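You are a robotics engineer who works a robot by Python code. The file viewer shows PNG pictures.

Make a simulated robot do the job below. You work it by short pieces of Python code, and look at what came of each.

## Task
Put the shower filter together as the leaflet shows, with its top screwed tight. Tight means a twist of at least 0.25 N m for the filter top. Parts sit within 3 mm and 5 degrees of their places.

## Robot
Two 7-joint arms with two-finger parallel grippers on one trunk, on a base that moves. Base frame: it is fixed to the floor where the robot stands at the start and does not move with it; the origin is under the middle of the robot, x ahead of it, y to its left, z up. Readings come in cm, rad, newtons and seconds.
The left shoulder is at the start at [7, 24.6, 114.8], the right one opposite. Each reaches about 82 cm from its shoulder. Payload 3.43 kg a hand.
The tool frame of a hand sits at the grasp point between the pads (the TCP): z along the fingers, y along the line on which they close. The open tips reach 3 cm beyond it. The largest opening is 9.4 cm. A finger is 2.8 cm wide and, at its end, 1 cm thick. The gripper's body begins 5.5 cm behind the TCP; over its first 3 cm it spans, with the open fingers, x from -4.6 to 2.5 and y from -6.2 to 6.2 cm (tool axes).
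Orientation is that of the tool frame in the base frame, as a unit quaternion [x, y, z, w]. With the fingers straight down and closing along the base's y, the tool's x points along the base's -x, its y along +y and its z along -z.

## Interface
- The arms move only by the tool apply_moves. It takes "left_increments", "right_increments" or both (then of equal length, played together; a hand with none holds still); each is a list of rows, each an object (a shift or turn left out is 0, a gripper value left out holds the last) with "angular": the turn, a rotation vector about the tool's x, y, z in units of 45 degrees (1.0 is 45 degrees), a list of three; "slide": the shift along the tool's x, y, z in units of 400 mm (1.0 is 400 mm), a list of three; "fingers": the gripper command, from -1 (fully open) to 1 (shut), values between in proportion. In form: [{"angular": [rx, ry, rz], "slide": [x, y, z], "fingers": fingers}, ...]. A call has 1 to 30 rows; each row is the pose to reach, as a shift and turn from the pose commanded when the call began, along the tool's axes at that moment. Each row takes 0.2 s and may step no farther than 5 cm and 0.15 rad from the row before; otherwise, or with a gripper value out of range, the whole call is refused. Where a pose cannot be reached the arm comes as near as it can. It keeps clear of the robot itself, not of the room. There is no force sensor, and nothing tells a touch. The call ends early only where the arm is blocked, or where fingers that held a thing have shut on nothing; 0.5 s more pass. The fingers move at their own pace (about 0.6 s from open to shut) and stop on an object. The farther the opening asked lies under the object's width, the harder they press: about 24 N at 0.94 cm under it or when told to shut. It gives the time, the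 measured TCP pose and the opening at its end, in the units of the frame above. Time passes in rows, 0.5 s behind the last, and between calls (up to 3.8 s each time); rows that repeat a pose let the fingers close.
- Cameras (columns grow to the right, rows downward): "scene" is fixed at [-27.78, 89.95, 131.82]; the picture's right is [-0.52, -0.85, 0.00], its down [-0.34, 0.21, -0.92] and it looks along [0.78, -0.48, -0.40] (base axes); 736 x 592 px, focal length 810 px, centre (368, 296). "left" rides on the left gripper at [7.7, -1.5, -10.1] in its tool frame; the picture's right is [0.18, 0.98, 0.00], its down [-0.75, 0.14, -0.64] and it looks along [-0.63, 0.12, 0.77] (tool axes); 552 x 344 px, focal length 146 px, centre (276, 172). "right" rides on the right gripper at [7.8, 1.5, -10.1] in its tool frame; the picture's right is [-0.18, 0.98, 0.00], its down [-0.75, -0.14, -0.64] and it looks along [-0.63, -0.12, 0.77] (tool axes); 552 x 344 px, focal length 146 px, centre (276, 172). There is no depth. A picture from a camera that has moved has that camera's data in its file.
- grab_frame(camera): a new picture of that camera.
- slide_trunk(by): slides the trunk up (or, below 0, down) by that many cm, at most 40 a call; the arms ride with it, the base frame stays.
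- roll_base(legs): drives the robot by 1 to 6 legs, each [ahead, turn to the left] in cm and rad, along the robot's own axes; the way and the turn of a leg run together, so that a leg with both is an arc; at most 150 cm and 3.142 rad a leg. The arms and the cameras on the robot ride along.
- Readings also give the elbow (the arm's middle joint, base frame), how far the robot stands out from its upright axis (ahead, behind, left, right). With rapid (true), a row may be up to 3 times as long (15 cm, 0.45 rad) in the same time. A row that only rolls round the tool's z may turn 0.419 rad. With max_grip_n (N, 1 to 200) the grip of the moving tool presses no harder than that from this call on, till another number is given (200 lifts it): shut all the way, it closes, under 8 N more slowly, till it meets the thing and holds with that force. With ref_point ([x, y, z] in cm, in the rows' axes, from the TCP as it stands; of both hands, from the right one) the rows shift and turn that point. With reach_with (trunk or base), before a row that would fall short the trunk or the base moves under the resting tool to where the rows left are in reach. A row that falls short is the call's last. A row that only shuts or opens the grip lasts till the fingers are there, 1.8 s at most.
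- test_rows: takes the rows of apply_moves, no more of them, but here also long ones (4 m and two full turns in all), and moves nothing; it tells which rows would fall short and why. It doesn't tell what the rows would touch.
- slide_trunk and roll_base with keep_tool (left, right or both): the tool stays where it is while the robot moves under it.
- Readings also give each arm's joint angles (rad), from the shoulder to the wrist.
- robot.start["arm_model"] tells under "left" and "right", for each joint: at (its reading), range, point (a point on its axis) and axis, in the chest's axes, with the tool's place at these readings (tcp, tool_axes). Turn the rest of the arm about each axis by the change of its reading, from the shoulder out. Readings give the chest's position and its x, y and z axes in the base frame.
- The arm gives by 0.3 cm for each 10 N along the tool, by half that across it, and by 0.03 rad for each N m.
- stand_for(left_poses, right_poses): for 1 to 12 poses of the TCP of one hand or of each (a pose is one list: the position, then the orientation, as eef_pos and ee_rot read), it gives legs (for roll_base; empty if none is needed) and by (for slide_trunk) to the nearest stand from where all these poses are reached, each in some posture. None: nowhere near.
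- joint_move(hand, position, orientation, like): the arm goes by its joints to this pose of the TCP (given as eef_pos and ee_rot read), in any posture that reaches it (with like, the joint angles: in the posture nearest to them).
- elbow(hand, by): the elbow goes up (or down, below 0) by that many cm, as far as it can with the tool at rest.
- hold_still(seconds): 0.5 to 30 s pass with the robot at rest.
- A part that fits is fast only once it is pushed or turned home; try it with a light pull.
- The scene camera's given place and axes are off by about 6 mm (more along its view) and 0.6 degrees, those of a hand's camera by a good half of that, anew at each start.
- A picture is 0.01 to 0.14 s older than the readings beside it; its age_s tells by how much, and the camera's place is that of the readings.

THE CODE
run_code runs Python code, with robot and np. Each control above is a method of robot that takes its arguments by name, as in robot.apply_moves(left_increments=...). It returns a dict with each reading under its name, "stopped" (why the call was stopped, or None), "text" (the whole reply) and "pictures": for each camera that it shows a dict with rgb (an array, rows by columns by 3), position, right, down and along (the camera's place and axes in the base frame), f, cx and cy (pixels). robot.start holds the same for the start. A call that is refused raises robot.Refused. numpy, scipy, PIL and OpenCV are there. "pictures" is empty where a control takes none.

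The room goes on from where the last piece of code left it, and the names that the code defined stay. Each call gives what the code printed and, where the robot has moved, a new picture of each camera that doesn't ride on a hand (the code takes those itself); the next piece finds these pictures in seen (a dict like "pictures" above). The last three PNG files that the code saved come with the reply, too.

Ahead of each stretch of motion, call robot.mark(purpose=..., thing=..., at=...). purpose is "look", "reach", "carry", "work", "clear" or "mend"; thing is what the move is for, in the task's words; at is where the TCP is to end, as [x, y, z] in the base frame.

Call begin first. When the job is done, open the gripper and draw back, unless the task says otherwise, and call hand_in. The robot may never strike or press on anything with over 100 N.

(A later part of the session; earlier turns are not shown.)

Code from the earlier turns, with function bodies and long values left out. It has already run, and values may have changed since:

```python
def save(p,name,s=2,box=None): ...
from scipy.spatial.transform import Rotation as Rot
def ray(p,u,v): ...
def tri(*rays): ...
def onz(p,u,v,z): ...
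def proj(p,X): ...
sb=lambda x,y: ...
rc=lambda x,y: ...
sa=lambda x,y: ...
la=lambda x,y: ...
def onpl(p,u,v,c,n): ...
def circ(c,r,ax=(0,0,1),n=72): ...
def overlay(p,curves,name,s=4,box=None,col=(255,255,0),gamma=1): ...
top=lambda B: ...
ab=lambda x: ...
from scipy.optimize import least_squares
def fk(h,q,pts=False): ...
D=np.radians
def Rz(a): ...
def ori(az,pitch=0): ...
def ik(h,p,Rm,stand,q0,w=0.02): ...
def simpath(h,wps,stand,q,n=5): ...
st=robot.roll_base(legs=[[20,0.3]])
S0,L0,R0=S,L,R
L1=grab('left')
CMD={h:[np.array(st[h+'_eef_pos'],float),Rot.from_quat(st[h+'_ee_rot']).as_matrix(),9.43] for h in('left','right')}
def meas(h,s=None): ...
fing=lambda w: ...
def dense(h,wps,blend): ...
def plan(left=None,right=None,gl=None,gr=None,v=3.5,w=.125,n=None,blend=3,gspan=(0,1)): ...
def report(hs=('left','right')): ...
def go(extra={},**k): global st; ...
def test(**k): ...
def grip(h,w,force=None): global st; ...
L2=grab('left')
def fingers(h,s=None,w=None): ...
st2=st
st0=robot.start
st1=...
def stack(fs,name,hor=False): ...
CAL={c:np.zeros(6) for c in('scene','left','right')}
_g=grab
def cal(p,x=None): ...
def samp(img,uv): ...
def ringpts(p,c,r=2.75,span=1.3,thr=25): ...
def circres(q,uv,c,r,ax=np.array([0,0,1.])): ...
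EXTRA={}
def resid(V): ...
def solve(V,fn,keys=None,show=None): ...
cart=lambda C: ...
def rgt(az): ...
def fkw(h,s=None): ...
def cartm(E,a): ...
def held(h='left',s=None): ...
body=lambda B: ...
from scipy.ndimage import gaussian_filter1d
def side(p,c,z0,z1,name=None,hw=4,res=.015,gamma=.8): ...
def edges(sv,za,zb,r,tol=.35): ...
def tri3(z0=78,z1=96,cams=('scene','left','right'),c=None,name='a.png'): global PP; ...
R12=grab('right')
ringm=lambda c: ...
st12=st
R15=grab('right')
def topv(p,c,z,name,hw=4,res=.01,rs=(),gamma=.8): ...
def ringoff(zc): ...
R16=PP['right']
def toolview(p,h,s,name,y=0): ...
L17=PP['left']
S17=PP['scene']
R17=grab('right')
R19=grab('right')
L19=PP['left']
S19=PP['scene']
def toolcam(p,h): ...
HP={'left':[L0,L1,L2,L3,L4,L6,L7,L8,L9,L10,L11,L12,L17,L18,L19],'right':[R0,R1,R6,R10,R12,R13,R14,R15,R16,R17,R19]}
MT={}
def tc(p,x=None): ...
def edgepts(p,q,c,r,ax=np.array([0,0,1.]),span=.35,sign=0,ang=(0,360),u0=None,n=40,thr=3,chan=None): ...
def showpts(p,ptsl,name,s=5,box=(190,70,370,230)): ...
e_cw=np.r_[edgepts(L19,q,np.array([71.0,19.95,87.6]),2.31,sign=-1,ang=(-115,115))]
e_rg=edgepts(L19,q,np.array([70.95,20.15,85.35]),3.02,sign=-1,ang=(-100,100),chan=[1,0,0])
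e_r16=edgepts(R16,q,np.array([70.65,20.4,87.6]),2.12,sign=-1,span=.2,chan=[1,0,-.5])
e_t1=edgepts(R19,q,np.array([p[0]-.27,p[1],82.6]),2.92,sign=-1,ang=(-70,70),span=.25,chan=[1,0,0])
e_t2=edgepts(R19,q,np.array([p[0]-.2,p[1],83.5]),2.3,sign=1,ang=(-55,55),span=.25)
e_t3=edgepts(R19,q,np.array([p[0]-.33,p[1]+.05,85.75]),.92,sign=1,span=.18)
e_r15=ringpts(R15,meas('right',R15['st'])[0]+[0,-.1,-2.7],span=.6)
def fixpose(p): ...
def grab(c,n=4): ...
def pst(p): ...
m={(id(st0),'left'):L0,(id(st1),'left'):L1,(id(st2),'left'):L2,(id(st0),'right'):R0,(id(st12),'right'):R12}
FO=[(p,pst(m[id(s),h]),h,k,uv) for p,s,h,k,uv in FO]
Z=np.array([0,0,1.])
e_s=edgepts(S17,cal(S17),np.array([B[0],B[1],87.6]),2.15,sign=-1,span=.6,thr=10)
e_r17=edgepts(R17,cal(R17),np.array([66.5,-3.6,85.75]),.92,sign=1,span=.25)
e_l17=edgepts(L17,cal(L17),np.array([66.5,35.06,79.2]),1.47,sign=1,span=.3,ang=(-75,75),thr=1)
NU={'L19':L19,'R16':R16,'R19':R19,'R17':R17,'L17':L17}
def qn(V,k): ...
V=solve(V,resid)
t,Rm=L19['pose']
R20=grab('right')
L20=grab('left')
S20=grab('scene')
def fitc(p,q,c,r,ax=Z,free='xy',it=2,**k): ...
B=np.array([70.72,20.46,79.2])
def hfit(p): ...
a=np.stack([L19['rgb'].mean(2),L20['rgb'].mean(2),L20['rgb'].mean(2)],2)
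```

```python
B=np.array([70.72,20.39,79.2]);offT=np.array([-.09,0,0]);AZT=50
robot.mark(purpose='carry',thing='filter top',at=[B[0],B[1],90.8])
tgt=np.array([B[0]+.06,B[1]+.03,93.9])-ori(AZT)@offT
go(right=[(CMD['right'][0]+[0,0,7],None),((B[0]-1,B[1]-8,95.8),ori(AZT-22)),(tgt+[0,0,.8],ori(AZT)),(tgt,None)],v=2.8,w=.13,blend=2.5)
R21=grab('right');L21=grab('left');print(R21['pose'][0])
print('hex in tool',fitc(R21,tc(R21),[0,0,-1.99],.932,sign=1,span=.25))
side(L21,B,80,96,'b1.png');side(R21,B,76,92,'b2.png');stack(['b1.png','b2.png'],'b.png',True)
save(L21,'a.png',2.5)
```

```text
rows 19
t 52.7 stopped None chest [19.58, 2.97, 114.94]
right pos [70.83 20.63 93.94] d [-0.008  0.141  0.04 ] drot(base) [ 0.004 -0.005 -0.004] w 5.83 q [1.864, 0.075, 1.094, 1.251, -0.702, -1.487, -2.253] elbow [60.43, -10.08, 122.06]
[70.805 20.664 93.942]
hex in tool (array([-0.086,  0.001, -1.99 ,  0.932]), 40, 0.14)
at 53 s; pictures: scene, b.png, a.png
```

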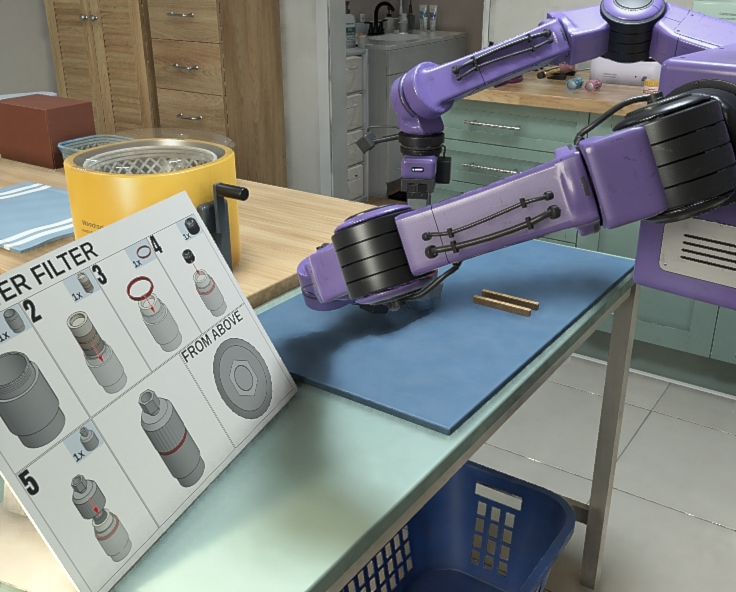

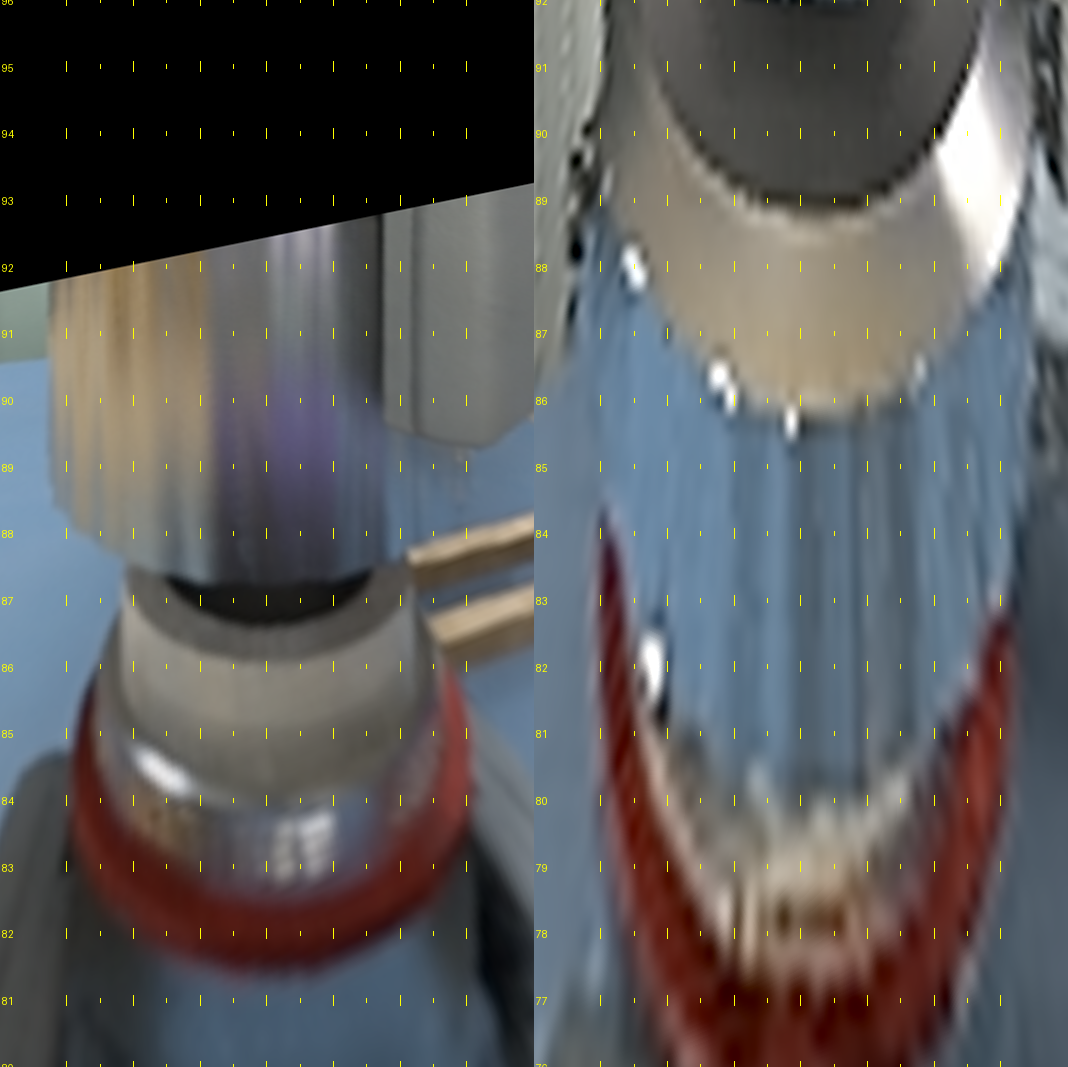

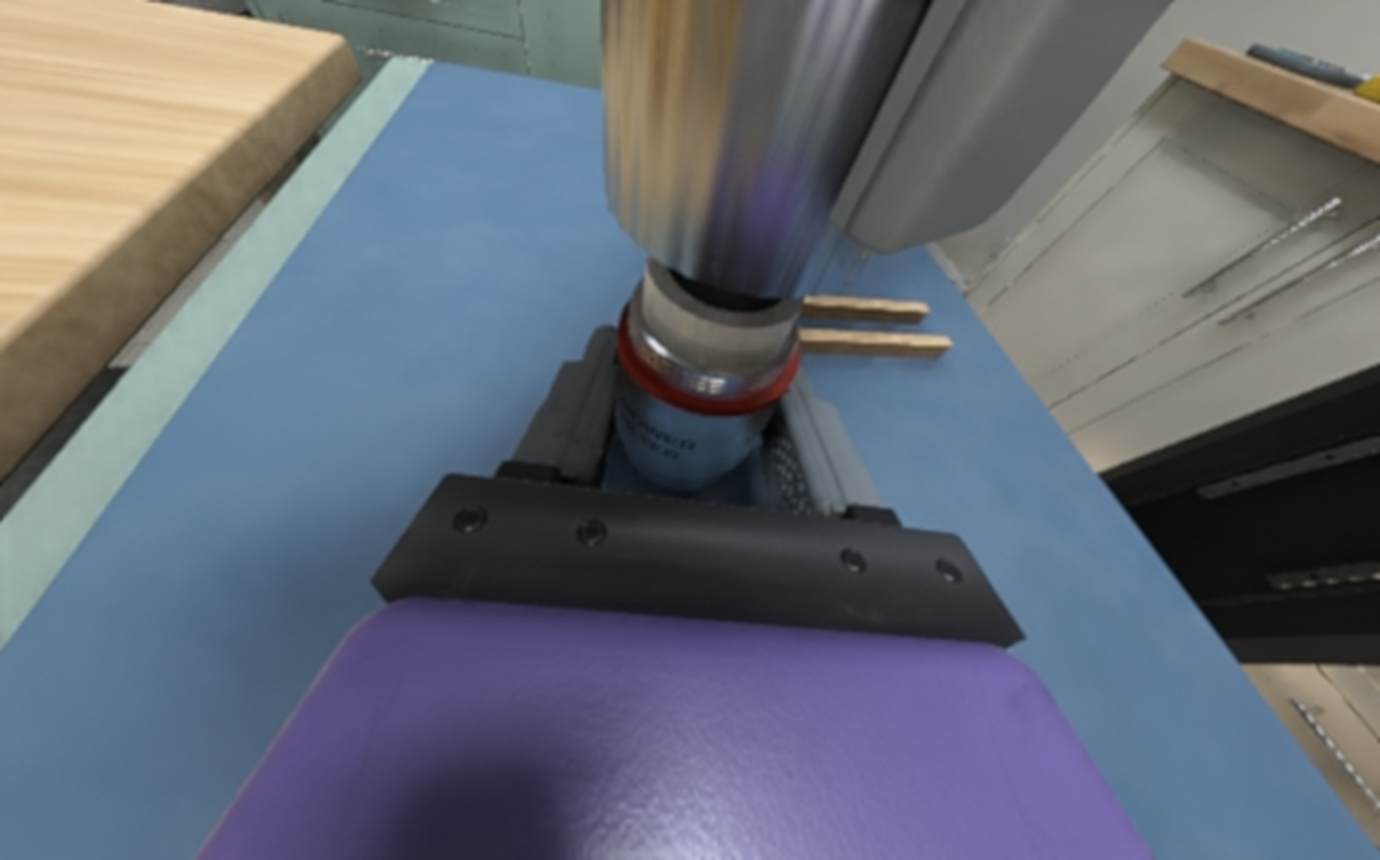

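```python
go(right=[(CMD['right'][0]+[-.04,-.19,-1.0],None),(CMD['right'][0]+[-.04,-.19,-2.7],None)],n=5,blend=.5)
def look():
    global LL,RRp
    RRp=grab('right');LL=grab('left');print('pose',RRp['pose'][0],'az',np.degrees(np.arctan2(*RRp['pose'][1][1::-1,0])).round(2),'left',LL['pose'][0],Rot.from_matrix(LL['pose'][1]@CMD['left'][1].T).as_rotvec(),st['left_grip_width'])
    side(LL,B,79,92,'b1.png');side(RRp,B,77,90,'b2.png');stack(['b1.png','b2.png'],'b.png',True)
    overlay(LL,[],'a1.png',5,(190,60,370,220),gamma=.8);overlay(RRp,[],'a2.png',5,(190,60,370,220),gamma=.8);stack(['a1.png','a2.png'],'a.png',True)
    try:print('hex in tool',fitc(RRp,tc(RRp),[0,0,-1.99],.932,sign=1,span=.25))
    except Exception as e:print(e)
look()
```

```text
rows 5
t 54.0 stopped None chest [19.58, 2.97, 114.94]
right pos [70.91 20.28 91.26] d [ 0.112 -0.019  0.06 ] drot(base) [ 0.004 -0.005 -0.004] w 5.83 q [1.827, 0.073, 1.066, 1.255, -0.745, -1.431, -2.269] elbow [60.4, -9.84, 121.07]
pose [70.851 20.277 91.29 ] az 49.86 left [70.289 21.987 83.318] [-0.005 -0.001  0.004] 5.68
hex in tool (array([-0.087,  0.008, -1.99 ,  0.932]), 40, 0.22)
at 54 s; pictures: scene, b.png, a.png
```

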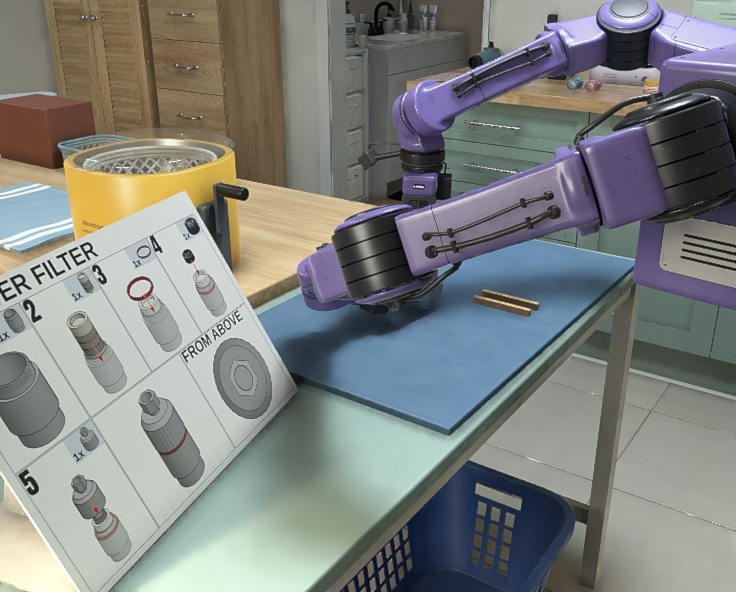

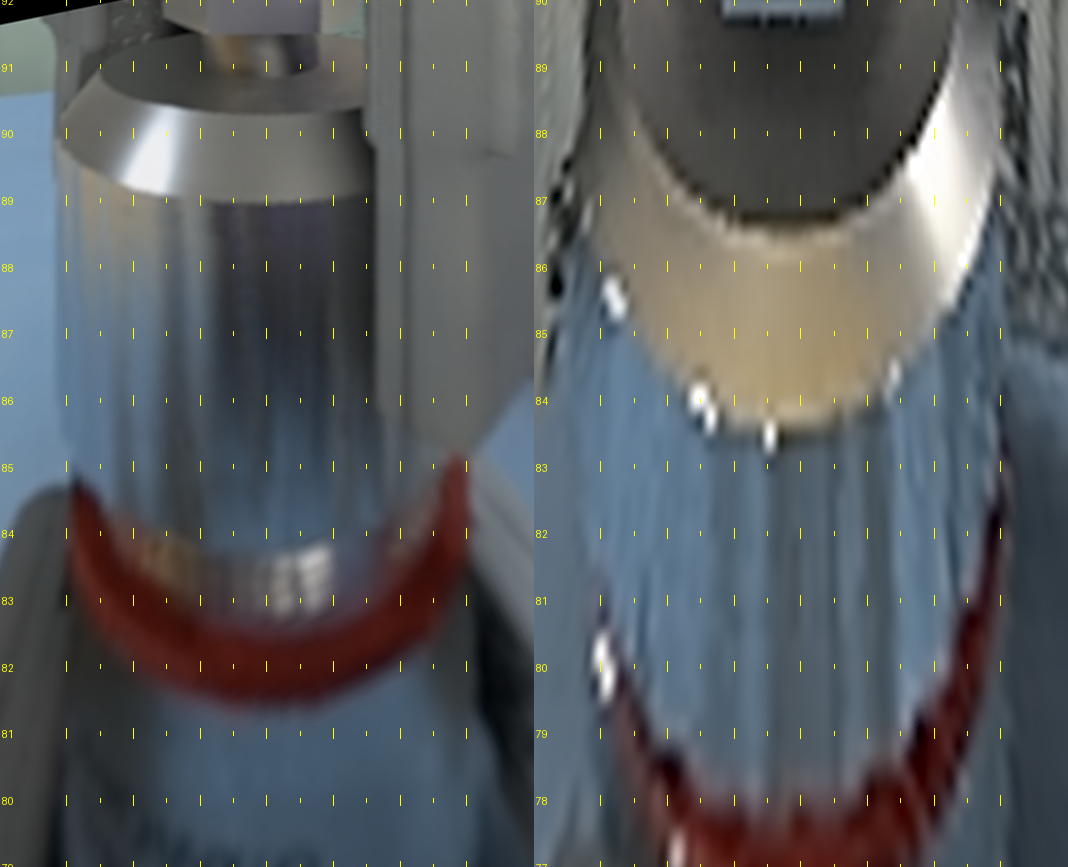

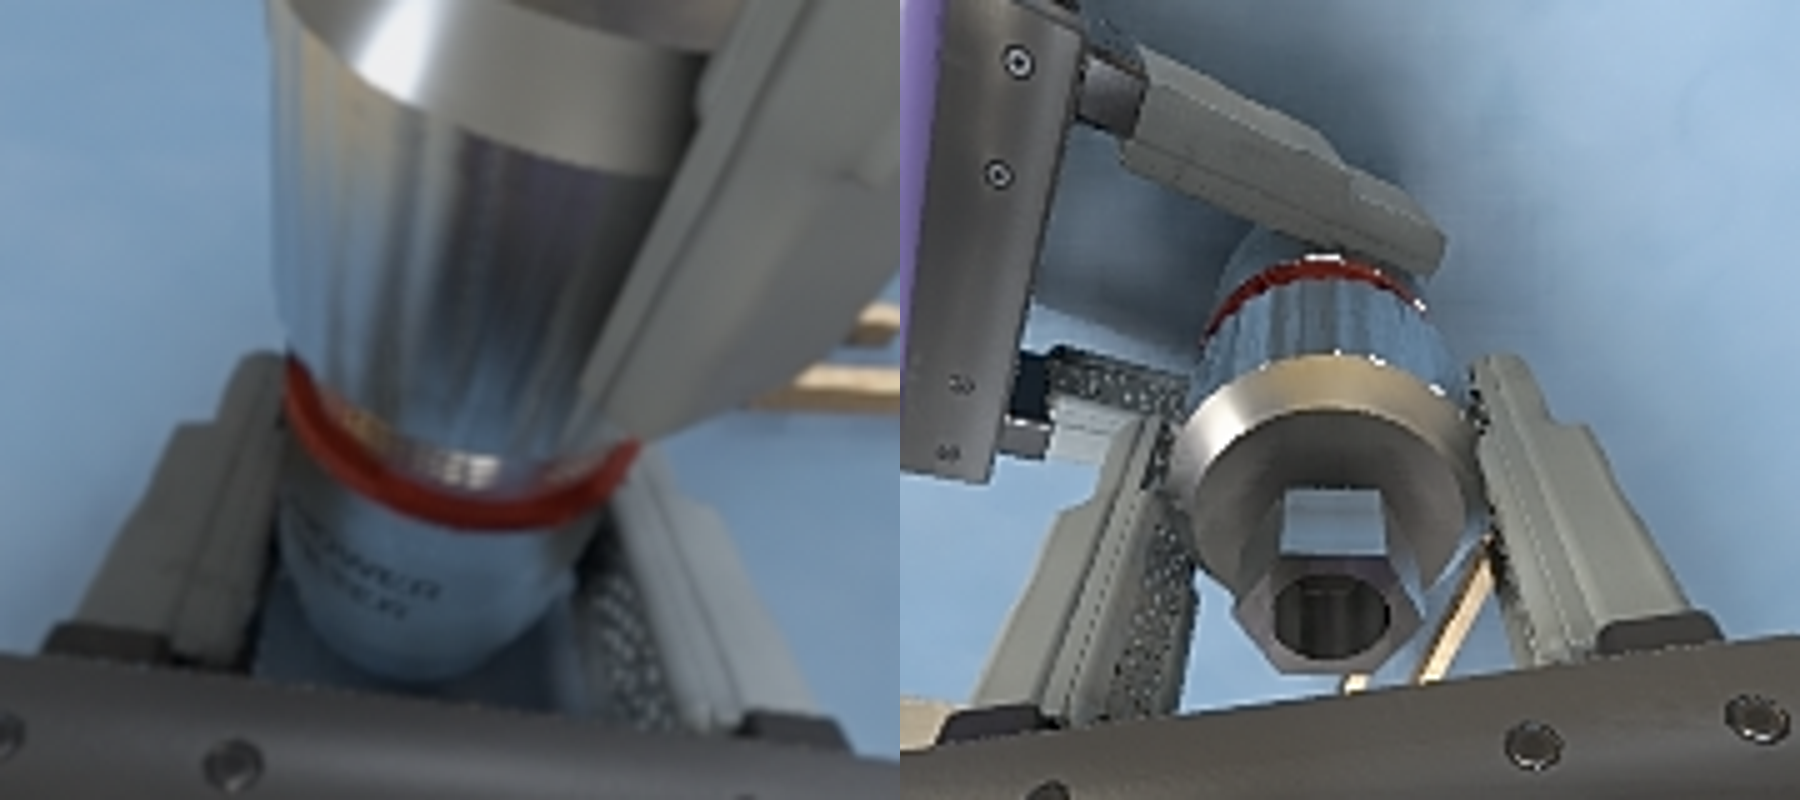

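```python
go(right=[(CMD['right'][0]+[-.08,.11,-.2],None)],n=2)
look()
def ringtool():
    q=tc(RRp);zt=RRp['pose'][0][2]-85.05
    print('ring (lower edge) in tool',fitc(RRp,q,[-.05,0,zt],2.9,sign=-1,span=.3,ang=(-65,65),chan=[1,-1,0]))
ringtool()
```

```text
rows 2
t 54.6 stopped None chest [19.58, 2.97, 114.94]
right pos [70.79 20.52 91.07] d [0.072 0.111 0.07 ] drot(base) [ 0.004 -0.005 -0.004] w 5.83 q [1.822, 0.066, 1.065, 1.251, -0.749, -1.428, -2.267] elbow [60.76, -9.85, 120.73]
pose [70.701 20.561 91.085] az 49.85 left [70.289 21.987 83.318] [-0.005 -0.001  0.004] 5.68
hex in tool (array([-0.086,  0.006, -1.99 ,  0.932]), 40, 0.23)
ring (lower edge) in tool (array([-0.109,  0.041,  6.035,  2.9  ]), 37, 0.37)
at 55 s; pictures: scene, b.png, a.png
```

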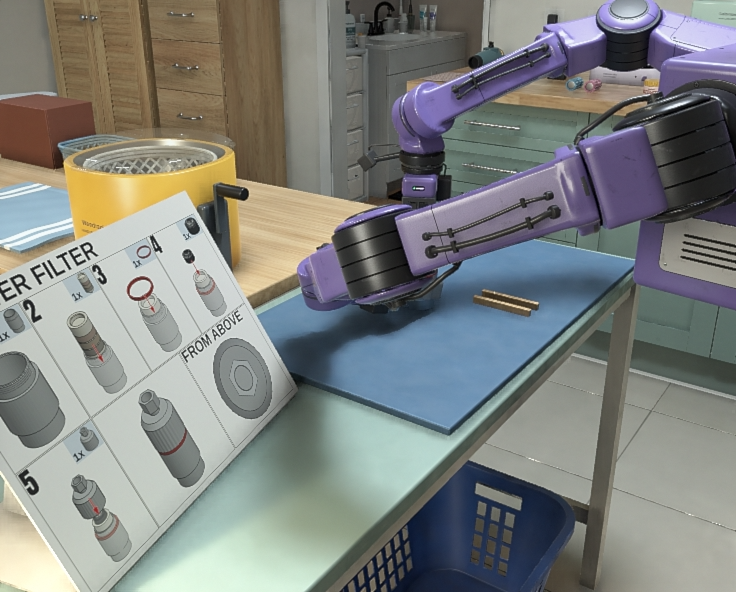

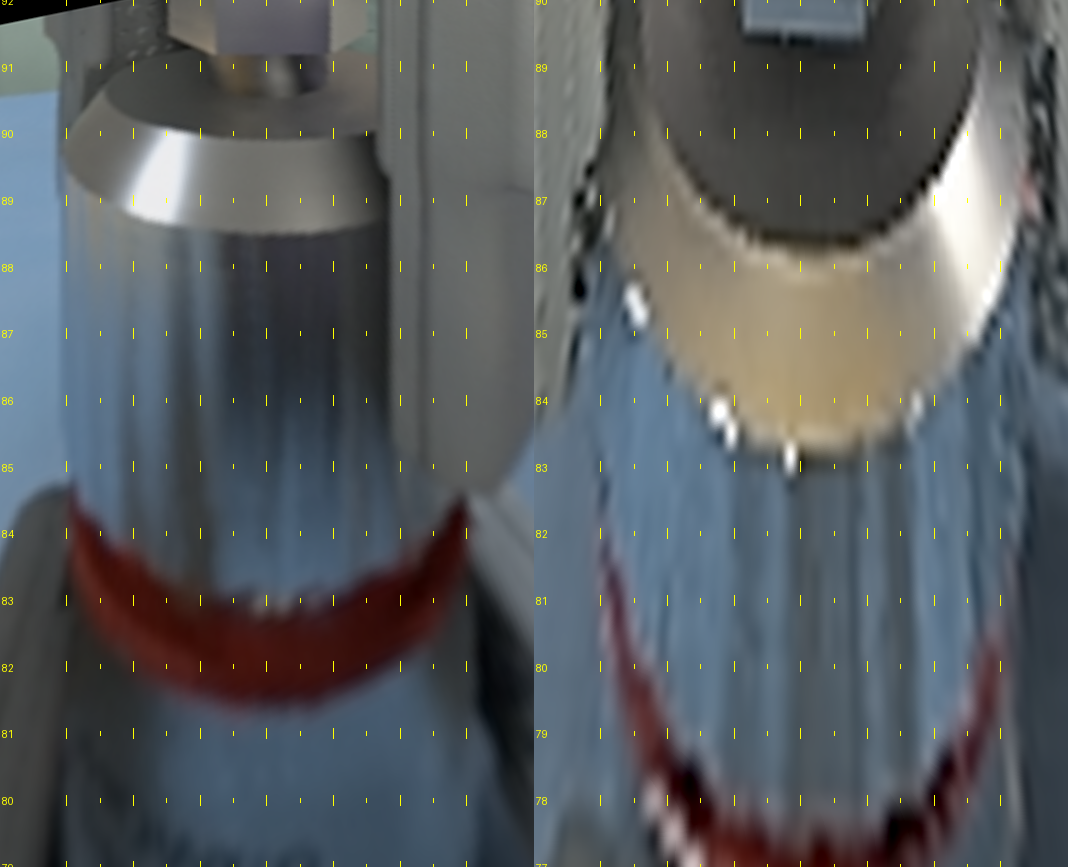

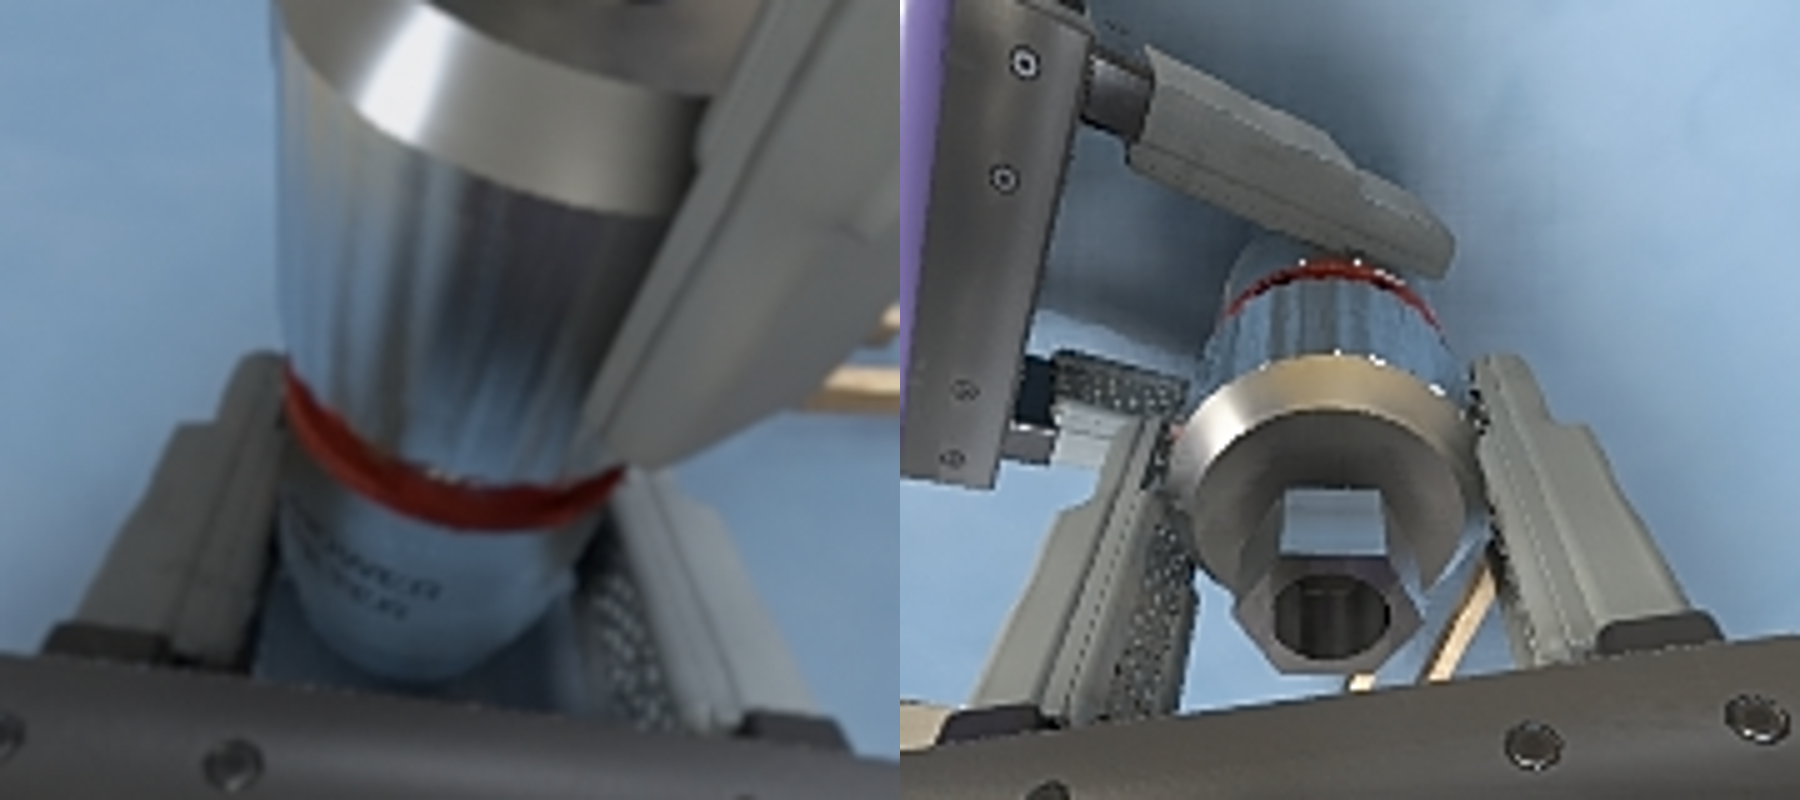

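```python
def topL(z0):
    q=cal(LL);x=np.array([70.70,20.42,z0])
    print('left cam chamfer',fitc(LL,q,x,2.41,sign=0,span=.4,ang=(-95,25),free='xyz',it=3,thr=1.5))
topL(90.85)
go(right=[(CMD['right'][0]+[.02,-.04,-.6],None)],n=3)
look();topL(RRp['pose'][0][2]-.25)
```

```text
left cam chamfer (array([70.336, 22.733, 91.807,  2.41 ]), 39, 2.28)
rows 3
t 55.4 stopped None chest [19.58, 2.95, 114.94]
right pos [70.62 20.46 90.6 ] d [-0.118  0.091  0.2  ] drot(base) [ 0.004 -0.003 -0.004] w 5.83 q [1.813, 0.063, 1.061, 1.244, -0.752, -1.421, -2.271] elbow [60.43, -9.99, 120.57]
pose [70.676 20.473 90.588] az 49.79 left [70.27  22.058 83.293] [-0.005 -0.     0.004] 5.69
hex in tool (array([-0.081,  0.007, -1.99 ,  0.932]), 40, 0.31)
left cam chamfer (array([70.308, 22.824, 91.536,  2.41 ]), 39, 2.21)
at 55 s; pictures: scene, b.png, a.png
```

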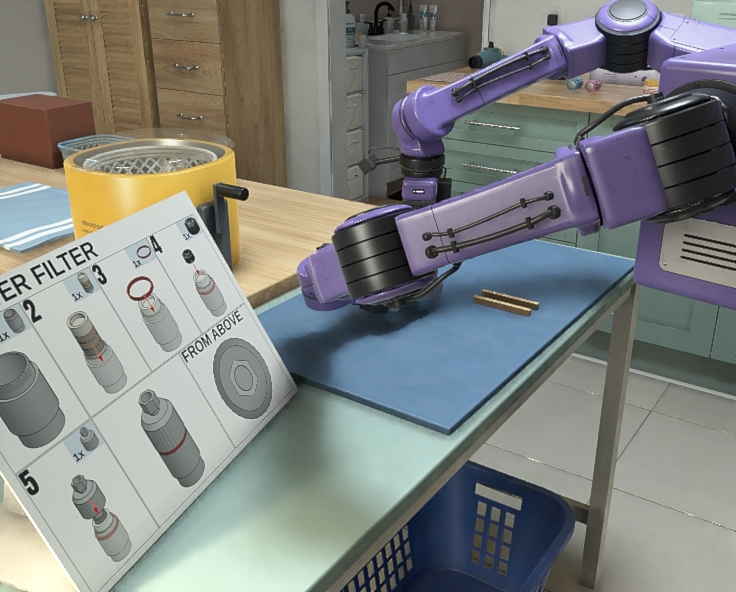

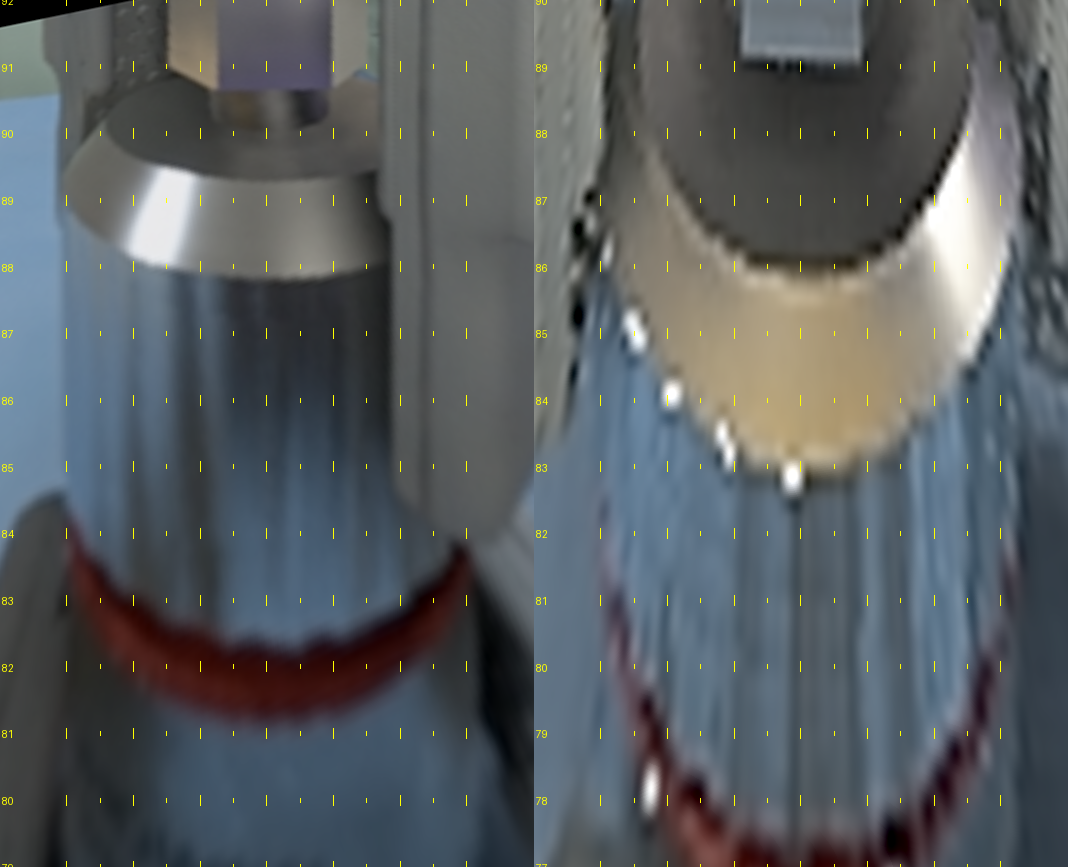

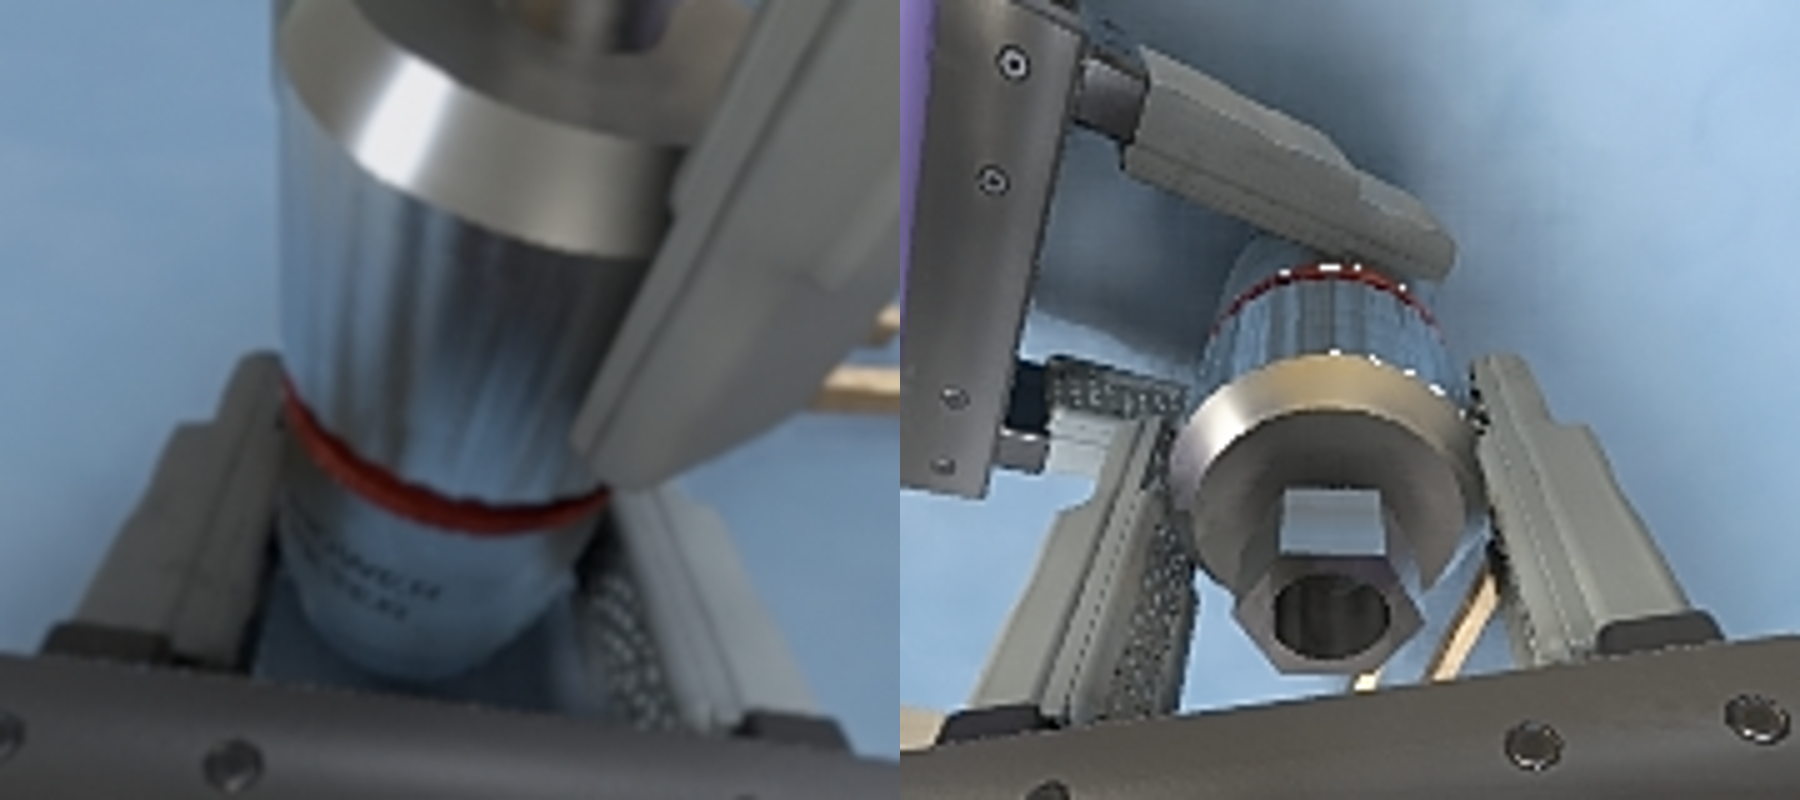

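```python
def screwrows(ang,dz,step=.26,axis=None,off=offT,g=None,ease=True):
    p0,R0,g0=CMD['right'];c0=p0+R0@off;c1=c0.copy()
    if axis is not None:c1[:2]=axis
    n=max(1,int(np.ceil(abs(ang)/step)));w=np.ones(n)
    if ease and n>2:w=np.r_[.5,np.ones(n-1),.5]
    rows=[]
    for s in np.cumsum(w)/w.sum():
        Rm=R0@Rz(ang*s);p=c0+(c1-c0)*min(1,3*s)+[0,0,dz*s]-Rm@off
        r={'angular':[0,0,ang*s/(np.pi/4)],'slide':(R0.T@(p-p0)/40).tolist()}
        if g is not None:r['fingers']=fing(g)
        rows.append(r)
    return rows,[p,Rm,g0 if g is None else g]
def screw(*a,**k):
    global st
    rows,end=screwrows(*a,**k);st=robot.apply_moves(right_increments=rows);CMD['right']=end
    print('rows',len(rows));report()
    if st['stopped']:print(st['text'])
Lpre,Rpre=LL,RRp
robot.mark(purpose='work',thing='filter top',at=[B[0],B[1],90.1])
try:
    screw(D(170),-.15,axis=(70.74,20.35));look()
except robot.Refused as e:print(e)
```

```text
rows 13
t 58.5 stopped None chest [19.54, 2.95, 114.89]
left pos [70.39 21.97 83.27] d [ 0.021  0.13  -0.044] drot(base) [-0.005 -0.001  0.005] w 5.68 q [1.133, 0.6, 1.482, 1.213, -0.017, -1.037, 1.534] elbow [37.5, 48.33, 103.77]
right pos [70.68 20.38 90.55] d [-0.015  0.108  0.3  ] drot(base) [ 0.006  0.001 -0.003] w 5.85 q [2.121, -0.234, 0.534, 1.25, -0.124, -1.089, 0.281] elbow [55.14, -3.44, 127.21]
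pose [70.695 20.413 90.509] az -120.14 left [70.284 22.056 83.319] [-0.005 -0.001  0.004] 5.68
hex in tool (array([-0.1  , -0.003, -1.99 ,  0.932]), 40, 0.12)
at 58 s; pictures: scene, b.png, a.png
```

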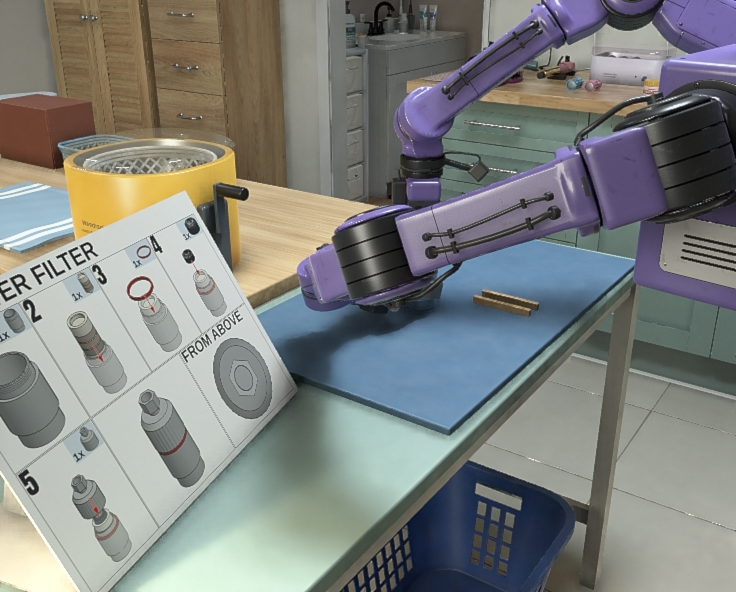

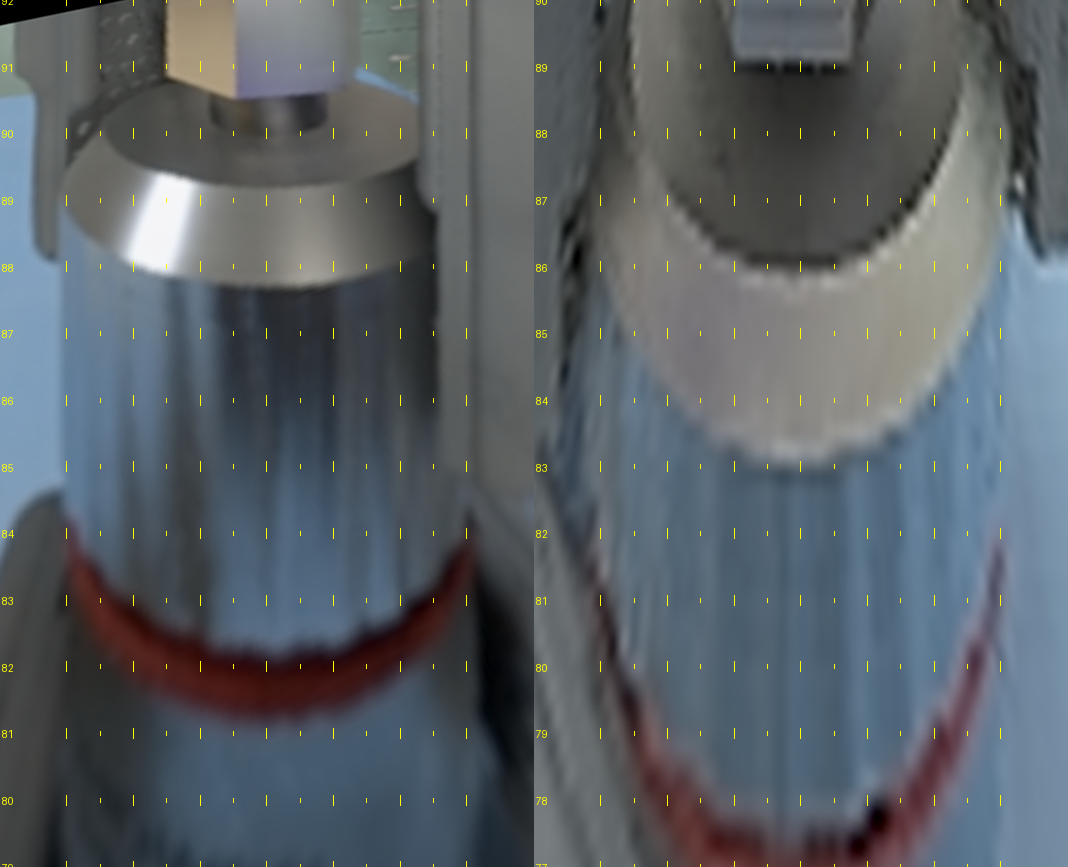

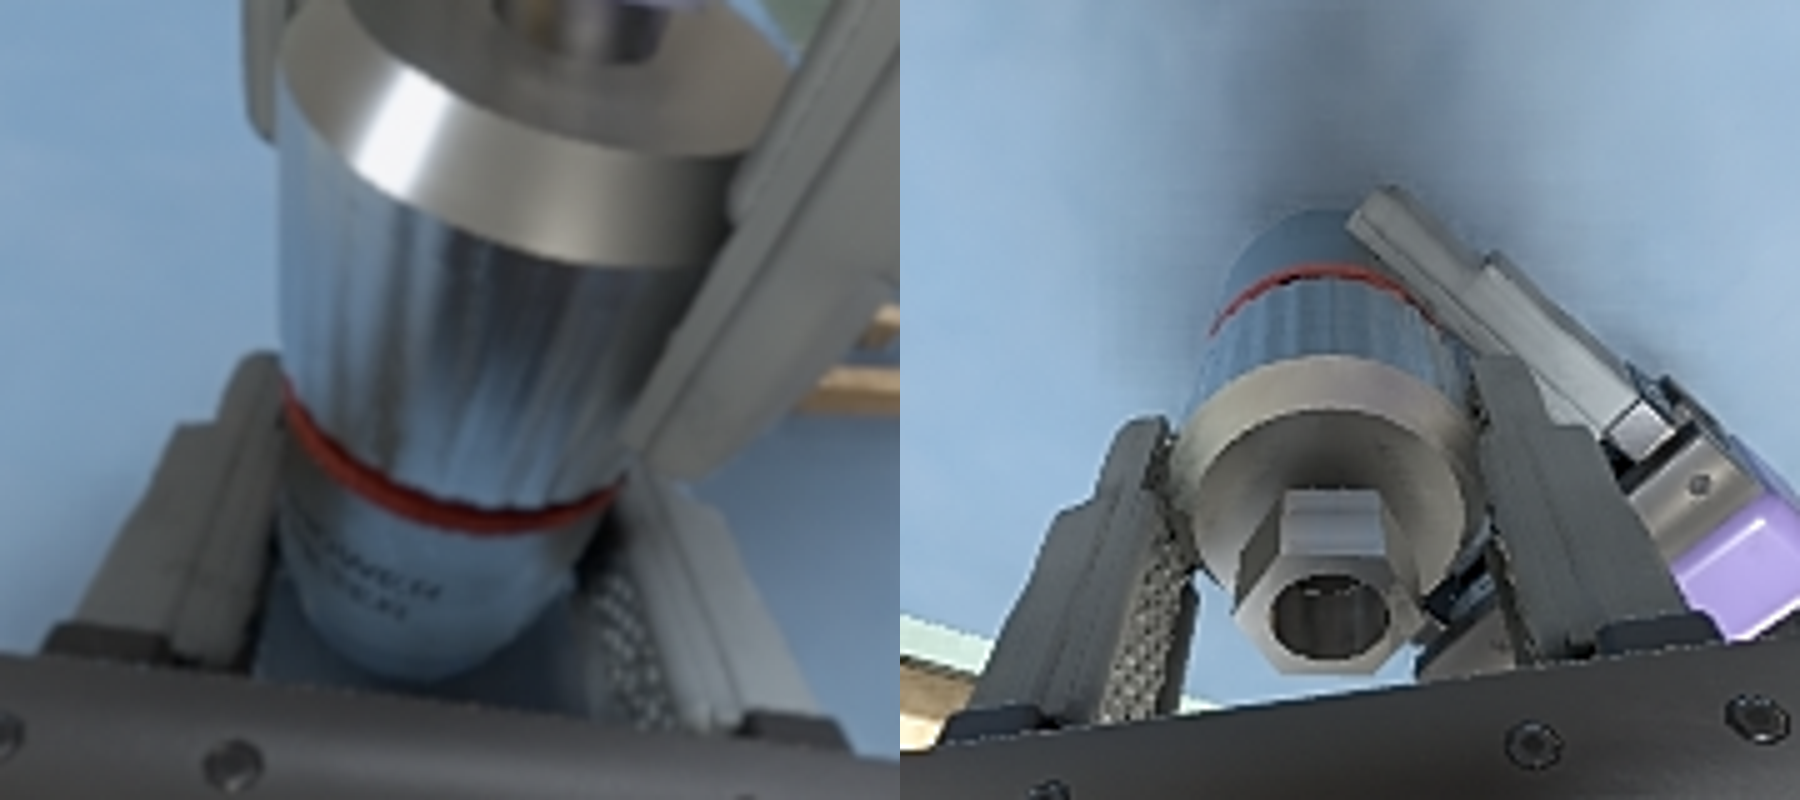

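```python
def hexang(p,zt=-1.99):
    q=tc(p);x=fitc(p,q,[0,0,zt],.932,sign=1,span=.25)[0]
    img=p['rgb'];best=[]
    for a in np.arange(0,60,.25):
        s=0
        for k in range(6):
            t=D(a+60*k);nrm=np.array([np.cos(t),np.sin(t),0]);tg=np.array([-nrm[1],nrm[0],0]);ln=x[:3]+np.linspace(-.65,.65,14)[:,None]*tg
            u1,u2=proj(q,ln+nrm*1.22),proj(q,ln+nrm*1.36)
            s+=np.sqrt(np.sqrt(sum((samp(img[...,c],u1)-samp(img[...,c],u2))**2 for c in range(3)))).sum()
        best.append(s)
    return np.argmax(best)*.25
def hts(p):
    q=dict(Lpre);q['rgb']=p['rgb'];sv=side(q,B,80,92,res=.01);a=sv['a'][:,np.abs(sv['us']-.1)<.25].mean(1);zs=sv['zs']
    red=gaussian_filter1d(a[:,0]-a[:,2],3);m=(zs<84);z=zs[m][red[m]>(red[m].max()+np.median(red[m]))/2]
    g=gaussian_filter1d(a.mean(1),4,order=1);m=(zs>86)&(zs<88.3)
    return 'ring band %.2f..%.2f  chamfer edge %.2f'%(z.min(),z.max(),zs[m][np.abs(g[m]).argmax()])
print(hexang(Rpre),hexang(RRp),hts(Lpre),hts(LL))
screw(D(142),-.04);look();print(hexang(RRp),hts(LL))
```

```text
13.5 13.0 ring band 81.18..82.25  chamfer edge 87.83 ring band 81.18..82.11  chamfer edge 87.68
rows 11
t 61.1 stopped None chest [19.67, 2.92, 115.0]
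left pos [70.38 21.97 83.26] d [ 0.011  0.13  -0.054] drot(base) [-0.006 -0.001  0.001] w 5.68 q [1.129, 0.597, 1.482, 1.21, -0.016, -1.04, 1.531] elbow [37.5, 48.33, 103.77]
right pos [70.68 20.47 90.46] d [-0.047  0.031  0.25 ] drot(base) [ 0.     0.    -0.002] w 5.85 q [2.147, -0.302, 0.452, 1.239, 0.009, -1.07, 2.683] elbow [53.8, -2.5, 127.45]
pose [70.716 20.47  90.476] az 97.86 left [70.28  22.007 83.286] [-0.006 -0.001  0.002] 5.68
hex in tool (array([-0.098, -0.006, -1.99 ,  0.932]), 40, 0.18)
12.25 ring band 81.17..82.02  chamfer edge 87.57
at 61 s; pictures: scene, b.png, a.png
```

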